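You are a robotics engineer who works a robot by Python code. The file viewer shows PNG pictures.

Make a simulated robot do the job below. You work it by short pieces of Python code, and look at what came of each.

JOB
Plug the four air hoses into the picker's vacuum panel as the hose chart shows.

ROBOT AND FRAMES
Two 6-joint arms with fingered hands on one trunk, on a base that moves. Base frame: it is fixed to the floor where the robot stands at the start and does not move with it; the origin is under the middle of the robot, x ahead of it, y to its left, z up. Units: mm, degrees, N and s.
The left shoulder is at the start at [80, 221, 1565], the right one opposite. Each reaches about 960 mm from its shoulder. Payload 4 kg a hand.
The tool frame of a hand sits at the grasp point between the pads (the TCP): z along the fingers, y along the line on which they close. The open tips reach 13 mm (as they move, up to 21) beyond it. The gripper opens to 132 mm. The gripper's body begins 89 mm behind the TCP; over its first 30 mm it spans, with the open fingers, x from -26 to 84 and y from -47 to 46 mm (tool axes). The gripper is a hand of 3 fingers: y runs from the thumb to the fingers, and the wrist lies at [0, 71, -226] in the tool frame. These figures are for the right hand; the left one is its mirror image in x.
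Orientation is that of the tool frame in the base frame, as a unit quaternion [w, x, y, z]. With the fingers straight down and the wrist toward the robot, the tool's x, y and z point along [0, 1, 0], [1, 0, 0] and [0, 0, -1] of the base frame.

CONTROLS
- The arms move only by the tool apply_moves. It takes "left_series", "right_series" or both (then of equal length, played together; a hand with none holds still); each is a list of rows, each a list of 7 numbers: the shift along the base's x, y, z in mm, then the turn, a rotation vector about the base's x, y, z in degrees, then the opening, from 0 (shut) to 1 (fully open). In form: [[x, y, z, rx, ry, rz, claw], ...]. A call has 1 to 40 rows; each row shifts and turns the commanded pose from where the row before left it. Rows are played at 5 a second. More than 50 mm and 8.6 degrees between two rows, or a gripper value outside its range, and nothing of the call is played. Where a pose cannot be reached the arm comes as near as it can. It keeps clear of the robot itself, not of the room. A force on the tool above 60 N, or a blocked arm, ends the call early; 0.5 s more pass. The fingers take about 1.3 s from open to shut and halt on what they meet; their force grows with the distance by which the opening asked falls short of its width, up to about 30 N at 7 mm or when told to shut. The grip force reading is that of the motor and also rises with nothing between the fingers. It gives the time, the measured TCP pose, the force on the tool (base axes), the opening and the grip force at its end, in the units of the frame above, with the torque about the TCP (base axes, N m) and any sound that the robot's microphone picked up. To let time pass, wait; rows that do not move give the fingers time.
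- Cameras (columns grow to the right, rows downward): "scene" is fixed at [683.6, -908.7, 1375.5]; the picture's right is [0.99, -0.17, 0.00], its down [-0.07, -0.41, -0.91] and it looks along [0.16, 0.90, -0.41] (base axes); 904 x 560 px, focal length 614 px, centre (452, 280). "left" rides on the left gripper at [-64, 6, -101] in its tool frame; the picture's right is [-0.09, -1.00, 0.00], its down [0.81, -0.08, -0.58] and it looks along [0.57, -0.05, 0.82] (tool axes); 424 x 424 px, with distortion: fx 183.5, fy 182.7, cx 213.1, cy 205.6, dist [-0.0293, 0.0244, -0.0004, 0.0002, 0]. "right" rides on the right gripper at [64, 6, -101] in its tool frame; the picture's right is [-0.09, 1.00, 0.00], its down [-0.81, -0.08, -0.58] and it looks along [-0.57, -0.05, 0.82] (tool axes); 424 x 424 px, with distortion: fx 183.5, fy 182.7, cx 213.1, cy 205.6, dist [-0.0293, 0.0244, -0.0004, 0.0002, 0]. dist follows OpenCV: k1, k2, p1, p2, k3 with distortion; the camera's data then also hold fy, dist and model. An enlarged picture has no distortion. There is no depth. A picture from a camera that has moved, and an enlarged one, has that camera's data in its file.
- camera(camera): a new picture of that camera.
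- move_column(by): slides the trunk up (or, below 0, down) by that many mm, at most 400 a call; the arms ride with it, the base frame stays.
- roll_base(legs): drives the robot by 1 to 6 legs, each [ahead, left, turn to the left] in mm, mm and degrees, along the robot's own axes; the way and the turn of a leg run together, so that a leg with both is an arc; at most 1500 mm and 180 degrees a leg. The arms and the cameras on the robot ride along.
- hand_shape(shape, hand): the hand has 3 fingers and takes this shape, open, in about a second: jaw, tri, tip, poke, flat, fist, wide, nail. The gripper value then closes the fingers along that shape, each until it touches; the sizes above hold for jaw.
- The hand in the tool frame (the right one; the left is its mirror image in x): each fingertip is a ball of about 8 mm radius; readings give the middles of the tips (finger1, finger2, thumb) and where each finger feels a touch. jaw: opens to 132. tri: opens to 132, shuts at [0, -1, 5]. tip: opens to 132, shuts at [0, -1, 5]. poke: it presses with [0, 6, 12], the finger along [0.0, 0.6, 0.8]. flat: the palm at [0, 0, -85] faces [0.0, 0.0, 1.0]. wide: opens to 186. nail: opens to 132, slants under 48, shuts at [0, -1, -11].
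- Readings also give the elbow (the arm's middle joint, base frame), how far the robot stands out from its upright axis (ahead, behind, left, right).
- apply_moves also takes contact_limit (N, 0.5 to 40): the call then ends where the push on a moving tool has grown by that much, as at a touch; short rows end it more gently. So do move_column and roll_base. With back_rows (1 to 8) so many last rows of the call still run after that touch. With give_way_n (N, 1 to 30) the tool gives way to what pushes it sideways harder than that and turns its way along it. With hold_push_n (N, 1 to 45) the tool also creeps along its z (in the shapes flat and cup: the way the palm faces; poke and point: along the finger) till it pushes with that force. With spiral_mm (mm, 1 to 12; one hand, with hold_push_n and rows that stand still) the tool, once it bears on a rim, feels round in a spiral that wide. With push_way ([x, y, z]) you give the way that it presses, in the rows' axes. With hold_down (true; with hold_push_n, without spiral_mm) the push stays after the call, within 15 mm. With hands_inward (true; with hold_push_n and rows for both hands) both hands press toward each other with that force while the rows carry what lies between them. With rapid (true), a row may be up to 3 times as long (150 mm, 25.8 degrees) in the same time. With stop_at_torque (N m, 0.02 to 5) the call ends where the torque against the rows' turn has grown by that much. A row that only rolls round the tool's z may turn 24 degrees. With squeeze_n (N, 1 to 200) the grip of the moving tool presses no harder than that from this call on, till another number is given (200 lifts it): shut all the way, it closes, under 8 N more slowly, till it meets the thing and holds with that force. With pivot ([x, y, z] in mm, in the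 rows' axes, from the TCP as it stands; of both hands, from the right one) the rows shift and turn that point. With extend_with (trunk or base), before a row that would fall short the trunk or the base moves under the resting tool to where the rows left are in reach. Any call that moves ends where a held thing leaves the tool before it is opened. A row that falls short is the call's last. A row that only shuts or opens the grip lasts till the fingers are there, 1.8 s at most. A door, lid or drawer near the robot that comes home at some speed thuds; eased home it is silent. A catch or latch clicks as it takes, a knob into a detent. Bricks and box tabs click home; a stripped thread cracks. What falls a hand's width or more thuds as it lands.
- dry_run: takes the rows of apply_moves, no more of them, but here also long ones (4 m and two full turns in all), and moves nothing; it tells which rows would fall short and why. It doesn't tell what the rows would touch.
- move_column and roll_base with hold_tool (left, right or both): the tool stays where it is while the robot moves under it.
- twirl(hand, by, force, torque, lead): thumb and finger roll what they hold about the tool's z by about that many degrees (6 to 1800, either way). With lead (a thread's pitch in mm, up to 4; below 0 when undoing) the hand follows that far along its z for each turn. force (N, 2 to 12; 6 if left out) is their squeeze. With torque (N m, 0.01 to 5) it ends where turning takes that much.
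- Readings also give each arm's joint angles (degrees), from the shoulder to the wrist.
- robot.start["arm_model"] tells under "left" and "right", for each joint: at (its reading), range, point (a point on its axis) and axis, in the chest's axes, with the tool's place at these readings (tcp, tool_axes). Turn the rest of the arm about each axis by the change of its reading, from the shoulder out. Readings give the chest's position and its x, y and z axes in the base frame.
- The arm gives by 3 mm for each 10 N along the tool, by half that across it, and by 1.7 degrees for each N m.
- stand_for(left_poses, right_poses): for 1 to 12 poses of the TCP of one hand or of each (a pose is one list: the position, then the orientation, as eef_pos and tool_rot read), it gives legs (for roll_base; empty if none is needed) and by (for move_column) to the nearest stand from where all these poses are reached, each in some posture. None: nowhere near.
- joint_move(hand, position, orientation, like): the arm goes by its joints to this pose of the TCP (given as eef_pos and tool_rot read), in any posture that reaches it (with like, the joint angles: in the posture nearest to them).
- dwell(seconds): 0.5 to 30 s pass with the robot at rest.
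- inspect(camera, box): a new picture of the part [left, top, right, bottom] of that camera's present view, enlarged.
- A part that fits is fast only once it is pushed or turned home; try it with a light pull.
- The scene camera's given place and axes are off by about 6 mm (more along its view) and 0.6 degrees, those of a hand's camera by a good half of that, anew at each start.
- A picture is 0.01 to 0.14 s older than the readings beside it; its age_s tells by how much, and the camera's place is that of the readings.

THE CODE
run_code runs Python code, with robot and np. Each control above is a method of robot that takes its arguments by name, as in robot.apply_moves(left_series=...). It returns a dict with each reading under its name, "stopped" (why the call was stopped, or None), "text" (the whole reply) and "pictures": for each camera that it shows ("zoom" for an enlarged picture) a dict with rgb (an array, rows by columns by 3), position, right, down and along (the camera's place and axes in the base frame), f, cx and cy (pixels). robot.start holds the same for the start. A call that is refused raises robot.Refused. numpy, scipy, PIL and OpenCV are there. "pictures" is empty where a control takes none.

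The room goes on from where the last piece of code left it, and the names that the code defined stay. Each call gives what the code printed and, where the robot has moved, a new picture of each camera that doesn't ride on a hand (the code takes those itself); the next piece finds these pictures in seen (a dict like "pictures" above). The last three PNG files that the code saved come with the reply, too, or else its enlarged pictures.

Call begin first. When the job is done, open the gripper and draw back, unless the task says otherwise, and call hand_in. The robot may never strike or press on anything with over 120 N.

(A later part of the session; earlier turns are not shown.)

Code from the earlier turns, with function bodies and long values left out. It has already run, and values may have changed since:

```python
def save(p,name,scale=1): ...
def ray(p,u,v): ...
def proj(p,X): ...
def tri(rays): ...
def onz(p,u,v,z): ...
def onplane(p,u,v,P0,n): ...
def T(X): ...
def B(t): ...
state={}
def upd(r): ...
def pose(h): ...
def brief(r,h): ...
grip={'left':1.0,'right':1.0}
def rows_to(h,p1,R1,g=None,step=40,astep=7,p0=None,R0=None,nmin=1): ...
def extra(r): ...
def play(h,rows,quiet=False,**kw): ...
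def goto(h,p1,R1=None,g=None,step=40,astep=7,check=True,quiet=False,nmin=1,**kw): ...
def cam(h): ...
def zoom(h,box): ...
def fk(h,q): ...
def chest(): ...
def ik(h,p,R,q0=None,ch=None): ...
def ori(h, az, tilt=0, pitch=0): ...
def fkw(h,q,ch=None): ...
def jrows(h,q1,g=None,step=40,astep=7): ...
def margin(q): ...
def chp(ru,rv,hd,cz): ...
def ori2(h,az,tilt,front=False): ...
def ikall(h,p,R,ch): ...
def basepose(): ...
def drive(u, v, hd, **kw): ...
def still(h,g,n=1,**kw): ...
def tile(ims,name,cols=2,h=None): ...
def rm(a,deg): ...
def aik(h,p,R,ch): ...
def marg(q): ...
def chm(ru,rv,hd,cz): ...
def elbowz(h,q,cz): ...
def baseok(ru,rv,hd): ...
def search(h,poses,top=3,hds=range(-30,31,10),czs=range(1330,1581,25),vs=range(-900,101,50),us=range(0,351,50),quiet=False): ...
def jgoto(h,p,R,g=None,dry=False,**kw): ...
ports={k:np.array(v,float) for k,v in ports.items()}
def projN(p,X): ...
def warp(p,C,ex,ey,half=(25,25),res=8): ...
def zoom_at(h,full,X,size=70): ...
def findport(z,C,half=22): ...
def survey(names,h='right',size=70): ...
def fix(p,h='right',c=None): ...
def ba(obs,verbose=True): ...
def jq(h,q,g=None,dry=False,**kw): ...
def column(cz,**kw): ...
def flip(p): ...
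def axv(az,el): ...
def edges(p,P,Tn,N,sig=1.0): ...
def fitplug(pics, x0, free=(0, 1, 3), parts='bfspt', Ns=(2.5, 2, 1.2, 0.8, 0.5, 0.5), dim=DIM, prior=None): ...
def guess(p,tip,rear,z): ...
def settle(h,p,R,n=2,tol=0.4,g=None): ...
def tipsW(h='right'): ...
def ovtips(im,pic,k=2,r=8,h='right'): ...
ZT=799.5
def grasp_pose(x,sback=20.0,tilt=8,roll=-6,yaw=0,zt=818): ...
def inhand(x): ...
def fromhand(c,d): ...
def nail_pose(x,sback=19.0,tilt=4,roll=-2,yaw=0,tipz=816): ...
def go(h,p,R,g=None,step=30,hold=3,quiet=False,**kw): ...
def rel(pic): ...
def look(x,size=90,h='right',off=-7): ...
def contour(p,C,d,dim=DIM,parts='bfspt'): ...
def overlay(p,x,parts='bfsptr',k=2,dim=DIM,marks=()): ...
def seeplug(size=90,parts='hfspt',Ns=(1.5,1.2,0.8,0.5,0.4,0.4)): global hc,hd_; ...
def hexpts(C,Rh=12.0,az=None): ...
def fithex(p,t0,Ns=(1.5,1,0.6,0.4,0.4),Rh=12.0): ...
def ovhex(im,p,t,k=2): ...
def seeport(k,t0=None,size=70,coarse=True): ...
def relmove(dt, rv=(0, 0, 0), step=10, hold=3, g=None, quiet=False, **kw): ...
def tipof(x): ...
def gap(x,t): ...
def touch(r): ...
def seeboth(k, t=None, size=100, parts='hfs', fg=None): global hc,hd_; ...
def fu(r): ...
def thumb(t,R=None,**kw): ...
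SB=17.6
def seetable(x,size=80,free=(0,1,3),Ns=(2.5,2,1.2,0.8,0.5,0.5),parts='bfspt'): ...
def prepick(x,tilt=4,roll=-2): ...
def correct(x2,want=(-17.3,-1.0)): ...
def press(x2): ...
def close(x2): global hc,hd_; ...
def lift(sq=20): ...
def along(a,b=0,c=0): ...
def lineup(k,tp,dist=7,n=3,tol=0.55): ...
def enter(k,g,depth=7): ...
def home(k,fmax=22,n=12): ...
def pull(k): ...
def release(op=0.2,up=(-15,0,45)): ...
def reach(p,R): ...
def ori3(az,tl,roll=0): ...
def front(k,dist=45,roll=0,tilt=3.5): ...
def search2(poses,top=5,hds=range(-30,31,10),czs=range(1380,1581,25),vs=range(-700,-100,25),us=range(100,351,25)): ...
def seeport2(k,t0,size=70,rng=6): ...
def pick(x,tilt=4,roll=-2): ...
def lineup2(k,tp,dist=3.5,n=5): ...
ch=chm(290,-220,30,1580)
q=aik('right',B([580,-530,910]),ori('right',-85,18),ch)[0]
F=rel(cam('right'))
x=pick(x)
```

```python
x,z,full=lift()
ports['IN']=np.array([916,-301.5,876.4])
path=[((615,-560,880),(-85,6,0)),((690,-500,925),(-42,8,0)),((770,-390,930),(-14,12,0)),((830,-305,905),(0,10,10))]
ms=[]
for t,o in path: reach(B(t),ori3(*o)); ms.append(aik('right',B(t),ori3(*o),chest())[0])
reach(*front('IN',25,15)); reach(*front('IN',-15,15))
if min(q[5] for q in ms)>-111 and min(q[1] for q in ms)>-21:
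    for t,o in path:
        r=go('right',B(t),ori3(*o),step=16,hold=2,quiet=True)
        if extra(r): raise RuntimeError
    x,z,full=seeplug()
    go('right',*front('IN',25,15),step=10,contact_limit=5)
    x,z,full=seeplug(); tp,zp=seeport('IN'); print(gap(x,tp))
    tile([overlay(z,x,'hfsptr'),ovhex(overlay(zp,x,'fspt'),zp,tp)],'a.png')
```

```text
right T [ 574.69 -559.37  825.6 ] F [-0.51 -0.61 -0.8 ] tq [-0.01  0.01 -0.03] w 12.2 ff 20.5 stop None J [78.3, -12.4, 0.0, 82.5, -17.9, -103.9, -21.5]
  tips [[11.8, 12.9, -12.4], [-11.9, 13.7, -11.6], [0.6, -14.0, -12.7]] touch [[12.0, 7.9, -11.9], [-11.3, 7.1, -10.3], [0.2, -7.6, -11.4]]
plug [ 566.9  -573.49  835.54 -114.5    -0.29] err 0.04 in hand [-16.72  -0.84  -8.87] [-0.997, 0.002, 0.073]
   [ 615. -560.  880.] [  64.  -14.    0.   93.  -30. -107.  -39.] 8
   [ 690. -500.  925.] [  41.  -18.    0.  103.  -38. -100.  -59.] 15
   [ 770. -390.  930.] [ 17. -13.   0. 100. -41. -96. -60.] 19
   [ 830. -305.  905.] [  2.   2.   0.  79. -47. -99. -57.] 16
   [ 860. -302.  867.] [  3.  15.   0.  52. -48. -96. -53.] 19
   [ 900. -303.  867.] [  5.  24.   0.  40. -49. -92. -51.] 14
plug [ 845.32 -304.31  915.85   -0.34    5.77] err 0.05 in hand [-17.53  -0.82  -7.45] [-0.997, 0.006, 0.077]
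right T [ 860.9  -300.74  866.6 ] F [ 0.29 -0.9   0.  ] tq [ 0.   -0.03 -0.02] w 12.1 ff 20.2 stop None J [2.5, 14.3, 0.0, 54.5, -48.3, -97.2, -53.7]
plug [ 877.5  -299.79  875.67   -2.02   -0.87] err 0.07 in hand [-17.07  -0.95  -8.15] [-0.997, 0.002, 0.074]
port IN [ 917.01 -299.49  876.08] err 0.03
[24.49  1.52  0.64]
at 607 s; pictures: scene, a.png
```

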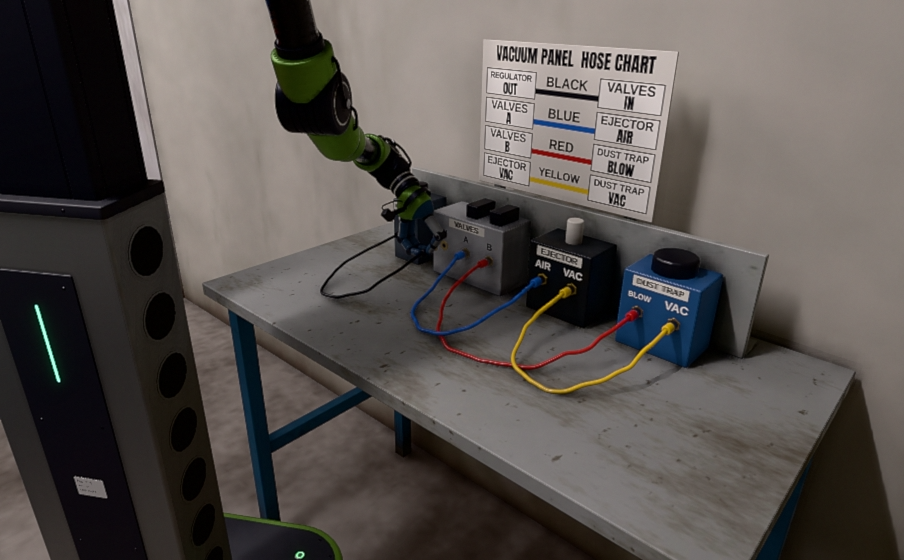

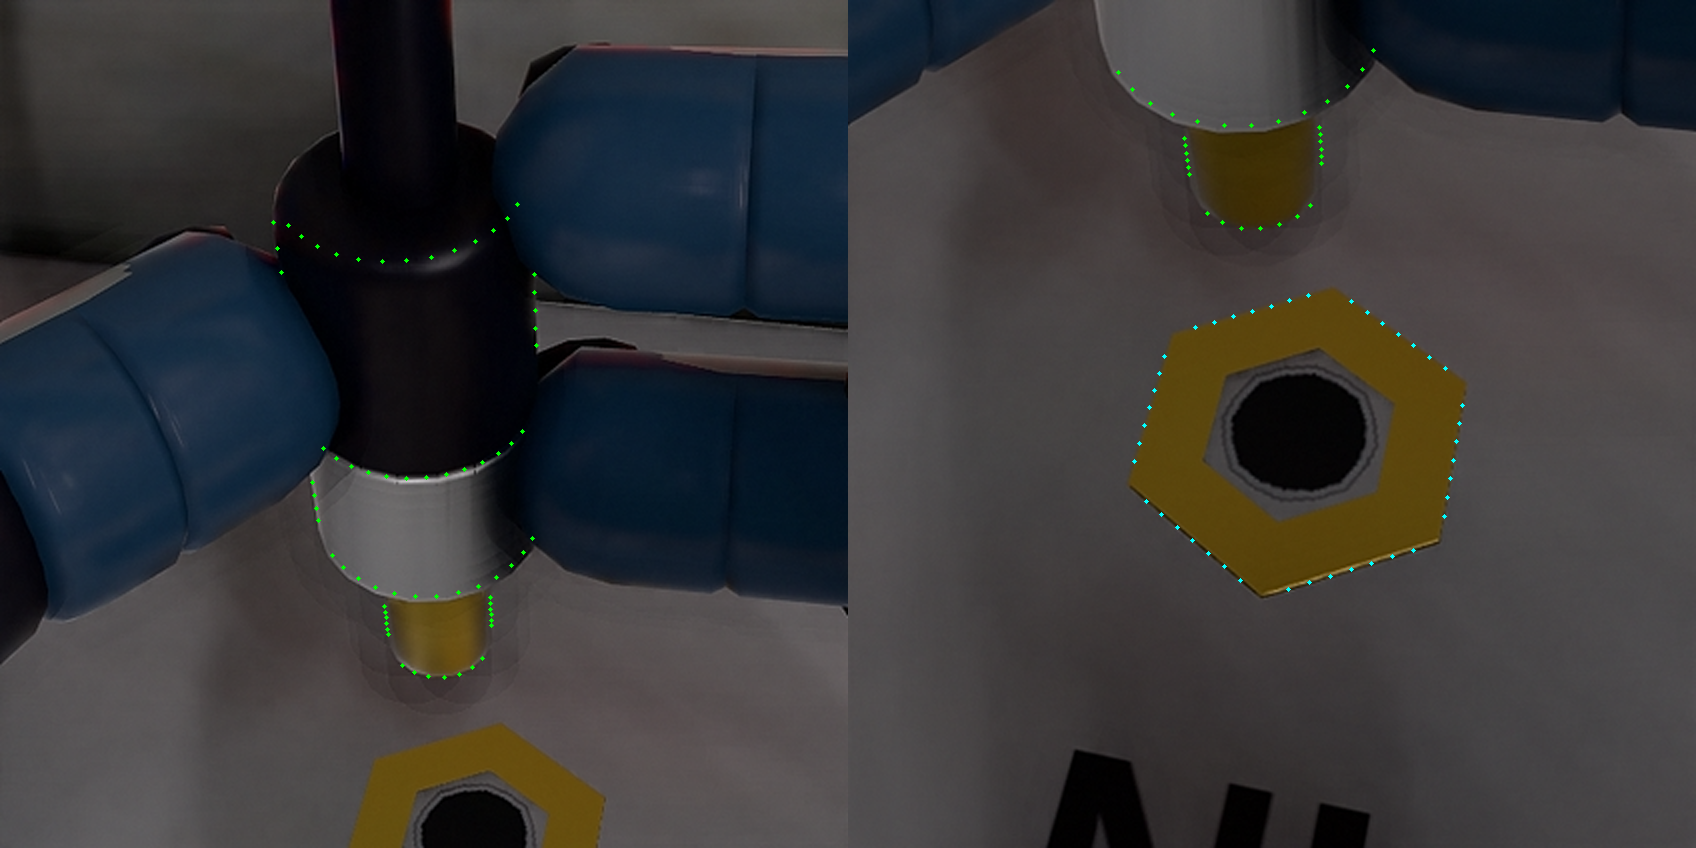

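```python
relmove([0,0,0],rv=(0,-1.0,1.0),quiet=True)
hc=np.array([-16.8,-0.9,-8.5])
tp,zp=seeport('IN')
tp,im1,g=lineup2('IN',tp)
im2=enter('IN',g)
tile([im1,im2],'a.png')
```

```text
port IN [ 916.49 -299.89  875.67] err 0.04
port IN [ 915.71 -299.74  877.14] err 0.02 score 0.28
  gap [ 8.34 -0.43 -0.16]
port IN [ 916.33 -300.06  874.81] err 0.01 score 0.26
  gap [ 3.02 -0.36  0.52]
right T [ 889.58 -300.78  866.5 ] F [-1.91 -0.1   1.3 ] tq [ 0.01 -0.01 -0.05] w 12.2 ff 19.5 stop stopped in row 11 (right hand): the force on the tool changed by as much as was asked; the commanded pose now lies on the row's line, as far along as the tool got J [4.0, 19.3, 0.0, 46.8, -49.5, -93.3, -52.2]
  ! stopped in row 11 (right hand): the force on the tool changed by as much as was asked; the commanded pose now lies on the row's line, as far along as the tool got
right T [ 889.58 -300.78  866.3 ] F [-0.84 -1.    1.2 ] tq [ 0.   -0.04 -0.01] w 12.2 ff 20.3 stop None J [4.0, 19.4, 0.0, 46.6, -49.4, -93.2, -52.2]
  tips [[11.8, 12.9, -12.4], [-12.6, 11.9, -11.7], [0.6, -14.0, -12.7]] touch [[12.1, 8.7, -12.5], [-10.4, 7.3, -10.2], [0.5, -7.2, -11.1]]
  plug az/el [-1.16  3.56] in hand [-17.21  -1.4   -9.11] face gap 9.5 err 0.04
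at 614 s; pictures: scene, a.png
```

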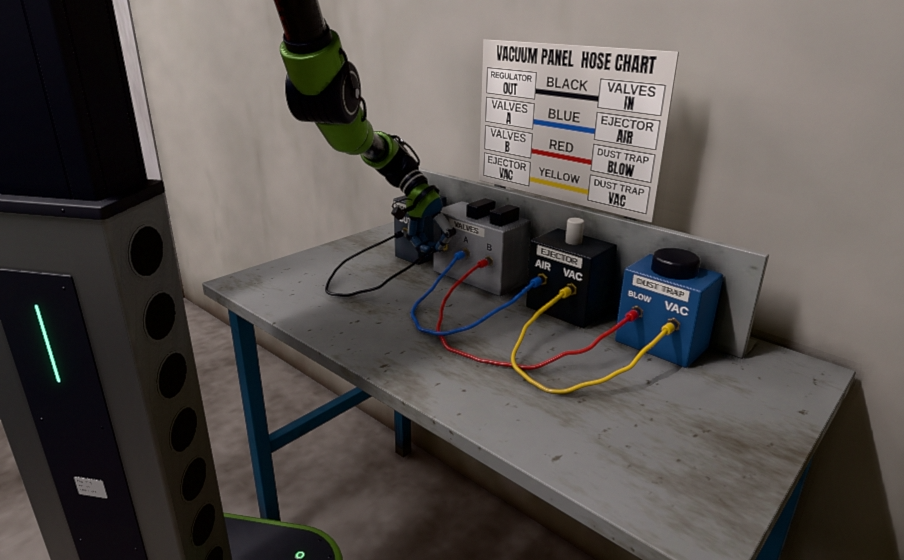

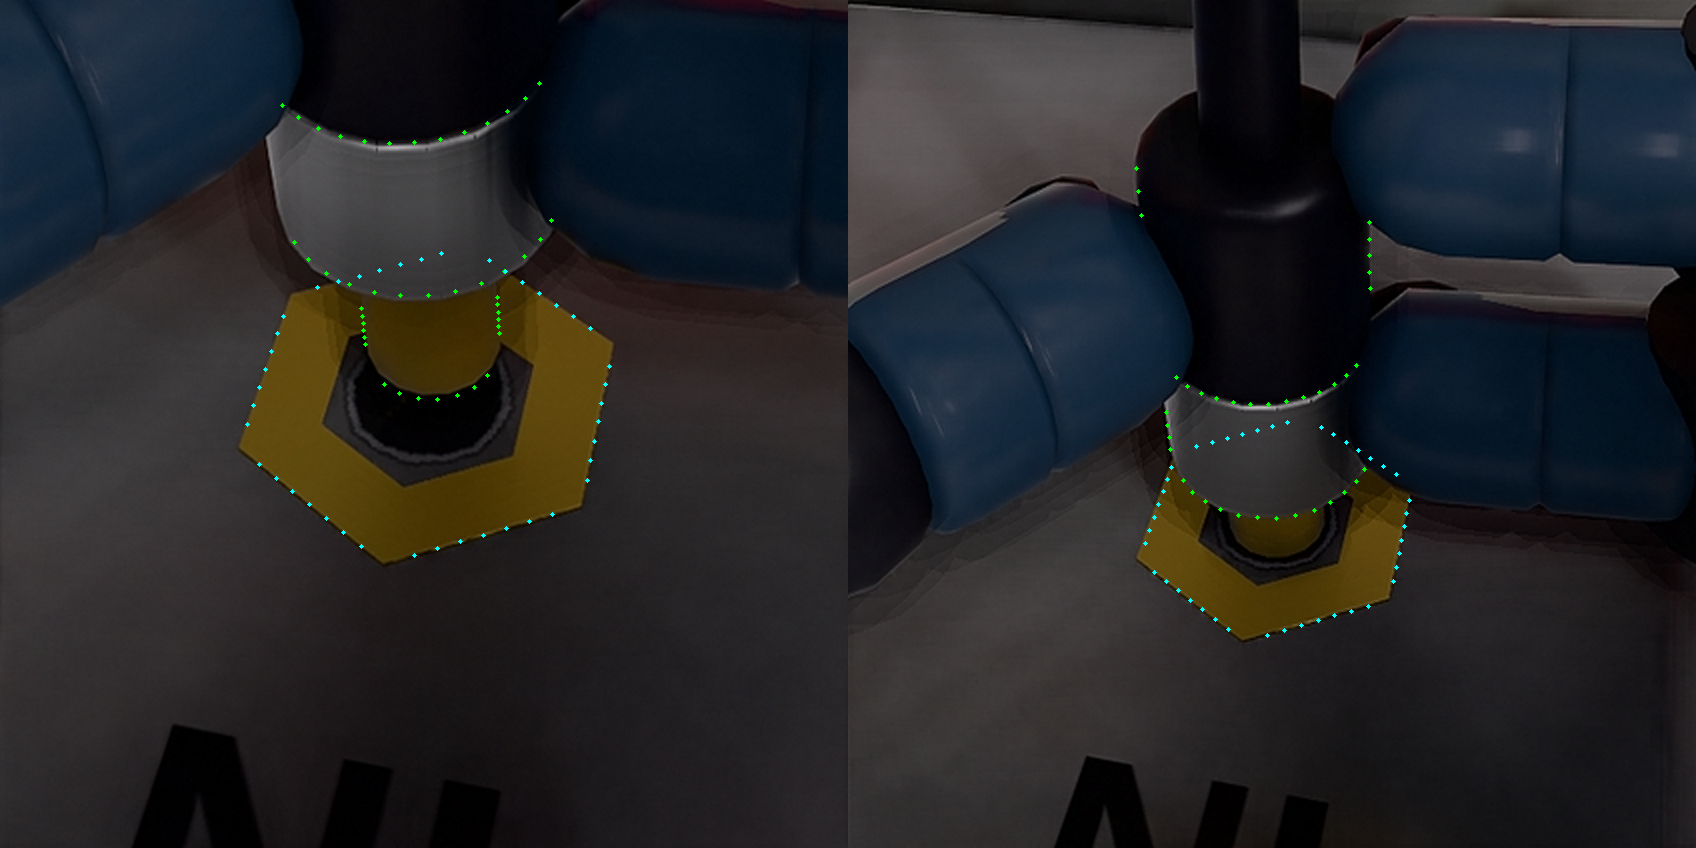

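```python
snap,im1=home('IN'); print(snap)
im2=pull('IN') if snap else im1
tile([im1,im2],'a.png')
if snap:
    release(0.19,up=(-15,12,40)); relmove([-60,-10,35],rv=(0,-12,12),step=20,hold=2)
```

```text
F [-3.04 -0.19  0.  ] 19.8  F [-3.45 -1.93  0.6 ] 19.9  F [-4.06 -1.42  1.1 ] 19.7  F [-6.47 -0.71  1.  ] 20.0  F [-9.15 -0.94  1.7 ] 20.2  F [-11.67  -0.52   1.2 ] 20.3  ! heard: snap
  F [-11.13  -0.97   2.  ] 20.0
right T [ 901.02 -300.85  865.4 ] F [-12.92   0.01   3.7 ] tq [ 0.02 -0.18  0.08] w 11.8 ff 20.3 stop None J [4.6, 22.1, 0.0, 42.1, -49.7, -91.7, -51.5]
  plug az/el [-1.05  3.64] in hand [-17.    -1.46  -8.68] face gap 0.6 err 0.04
True
-10.4 -7.8 -4.2 -3.8 -0.8 1.2 3.6 
  plug az/el [-1.08  3.25] in hand [-17.93  -1.38  -7.97] face gap 0.3 err 0.04
right T [ 899.16 -302.29  865.9 ] F [-0.05 -0.22  0.1 ] tq [-0.02  0.01  0.04] w 24.9 ff 0.0 stop None J [4.5, 21.0, 0.0, 44.1, -49.6, -92.3, -51.9]
  tips [[11.9, 19.7, -10.8], [-11.5, 19.5, -10.8], [0.0, -21.0, -12.0]] touch None
right T [ 880.6  -288.93  903.5 ] F [-0.19  1.33  0.2 ] tq [-0.    0.01  0.01] w 24.9 ff 0.1 stop None J [2.1, 14.7, 0.0, 60.8, -49.6, -100.7, -58.3]
right T [ 820.62 -300.36  940.1 ] F [-0.1   0.35 -0.1 ] tq [ 0.02  0.01 -0.01] w 24.9 ff 0.0 stop None J [-4.9, -6.1, 0.0, 90.0, -56.7, -96.8, -59.1]
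at 636 s; pictures: scene, a.png
```

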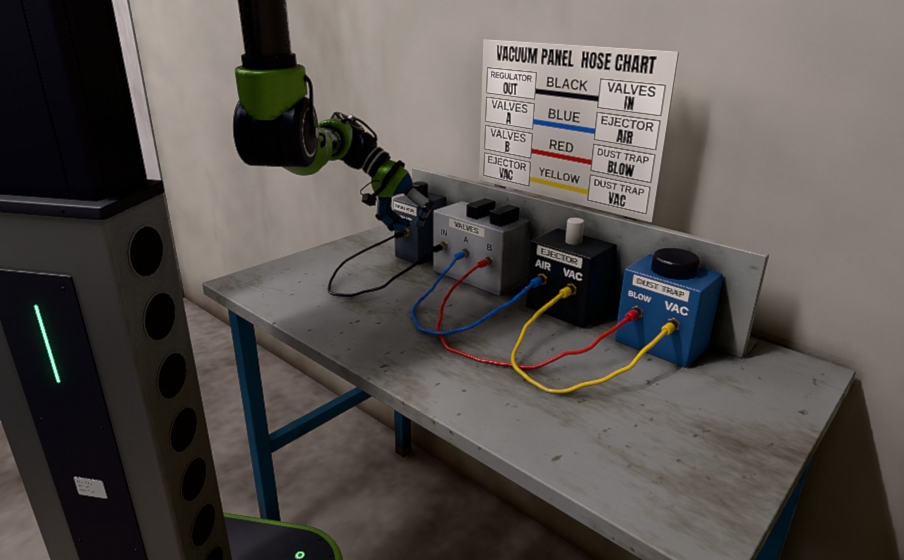

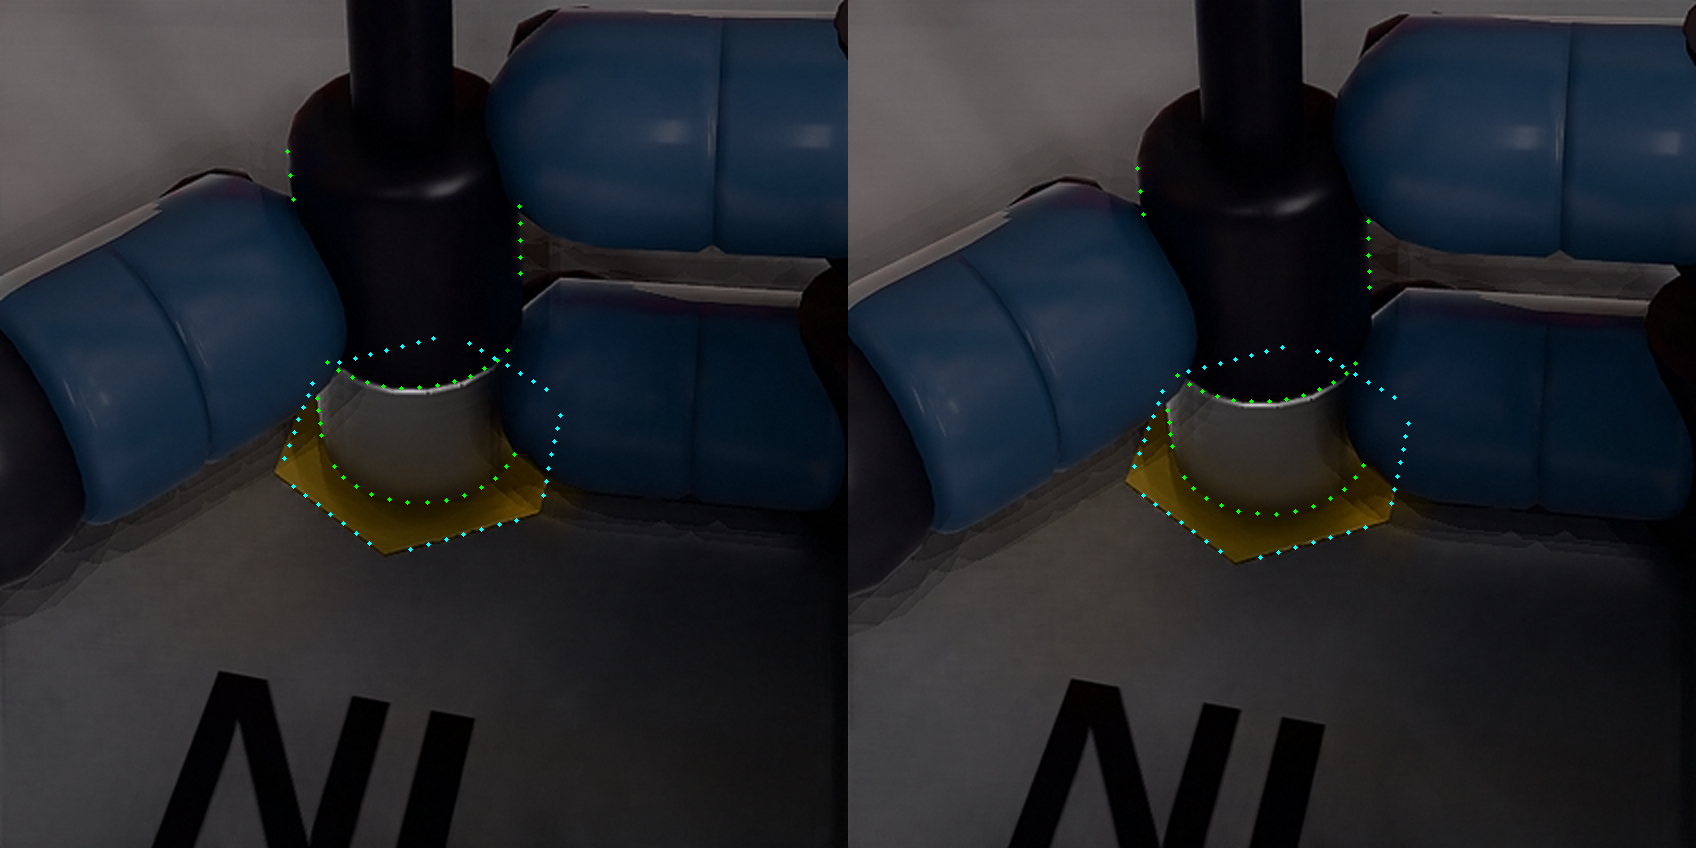

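```python
jq('right',[5,-8,0,112,-35,-85,-85])
upd(robot.hand_shape(shape='jaw',hand='right')); grip['right']=1.0
still('right',1.0,2,squeeze_n=200)
drive(20,-300,29.4); brief(state,'right')
r=upd(robot.dwell(seconds=3)); print(extra(r))
px={'OUT':(404,232),'IN':(442,246),'A':(463,254),'B':(486,262),'AIR':(539,281),'EVAC':(568,291),'BLOW':(634,313),'DVAC':(671,326)}
ims=[np.asarray(zoom('scene',[u-32,v-24,u+32,v+16])['rgb']) for k,(u,v) in px.items()]
tile(ims,'a.png',cols=3,h=330)
save(zoom('scene',[300,20,790,420]),'b.png')
```

```text
path [[821, -300, 940], [826, -289, 952], [833, -277, 968], [839, -267, 987], [846, -257, 1009], [852, -249, 1034], [852, -249, 1034]]
right T [ 848.96 -246.98 1033.5 ] F [ 0.17 -0.27  0.7 ] tq [ 0.04  0.   -0.01] w 24.9 ff 0.0 stop None J [4.7, -8.9, 0.0, 112.9, -34.9, -85.0, -85.0]
right T [ 849.04 -247.05 1033.4 ] F [ 0.06  0.08 -1.3 ] tq [-0.02 -0.02  0.  ] w 131.8 ff 0.0 stop None J [4.8, -9.0, 0.0, 113.0, -34.9, -84.9, -85.0]
base [  29.2 -298.    29.8] None []
right T [ 594.8  -321.82 1032.5 ] F [-0.04 -0.36 -0.6 ] tq [-0.01 -0.02 -0.01] w 131.8 ff 0.0 stop None J [4.7, -8.9, 0.0, 112.9, -34.9, -84.9, -85.0]
[]
at 645 s; pictures: scene, a.png, b.png
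```

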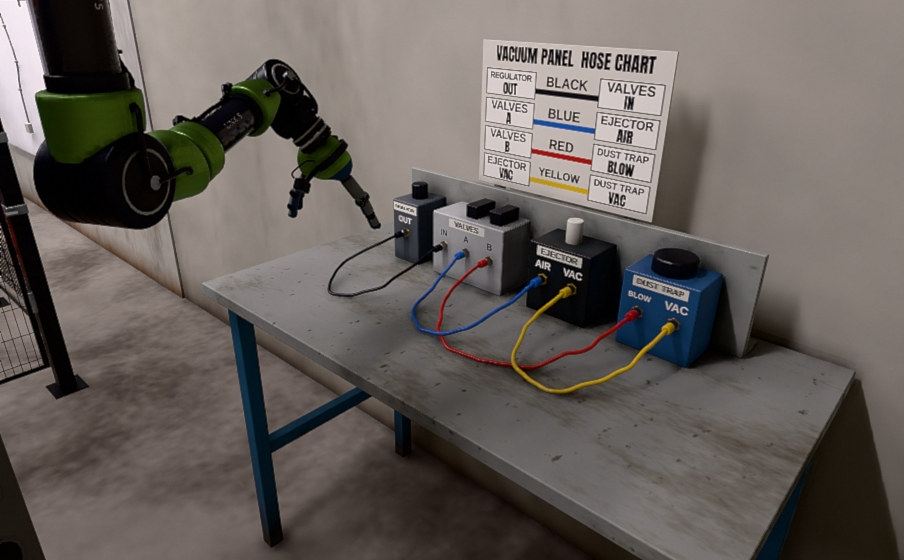

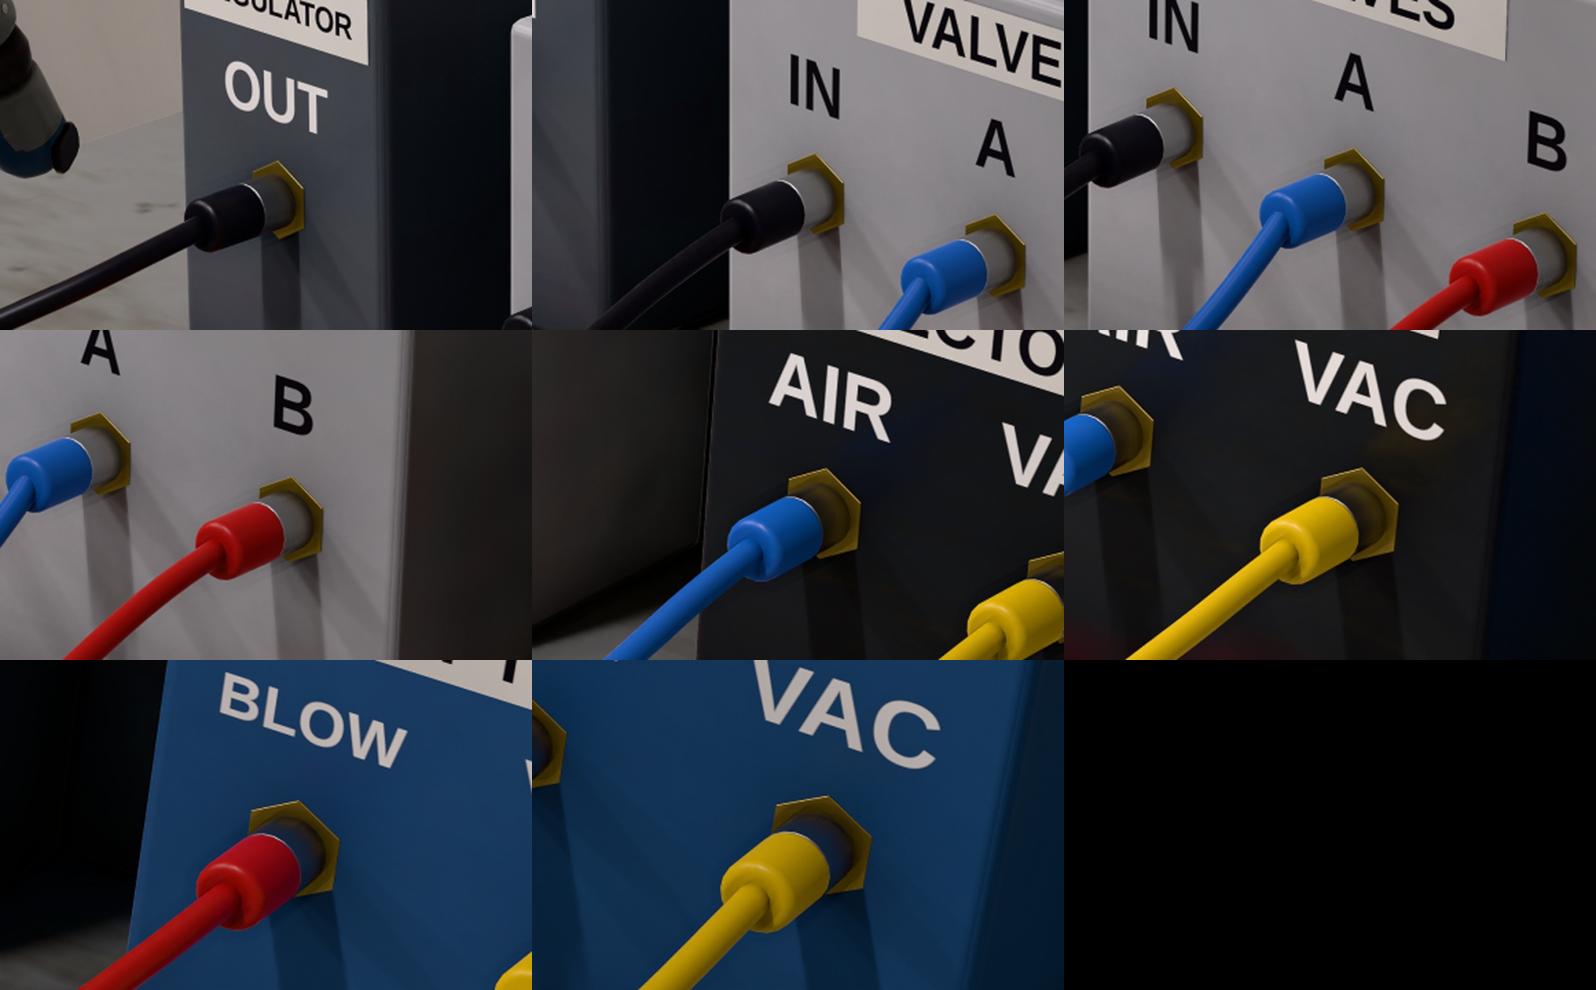

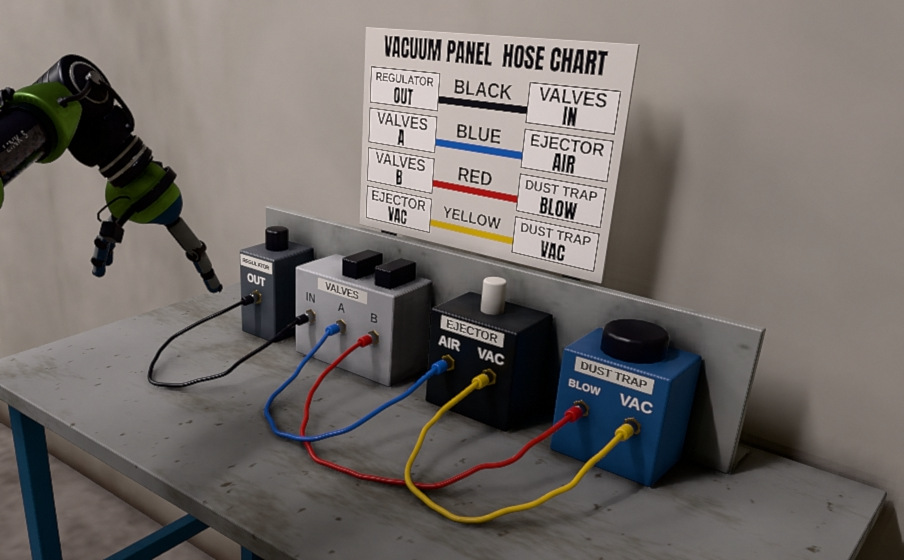

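Request:
hand_in()

```text
Handed in.
```

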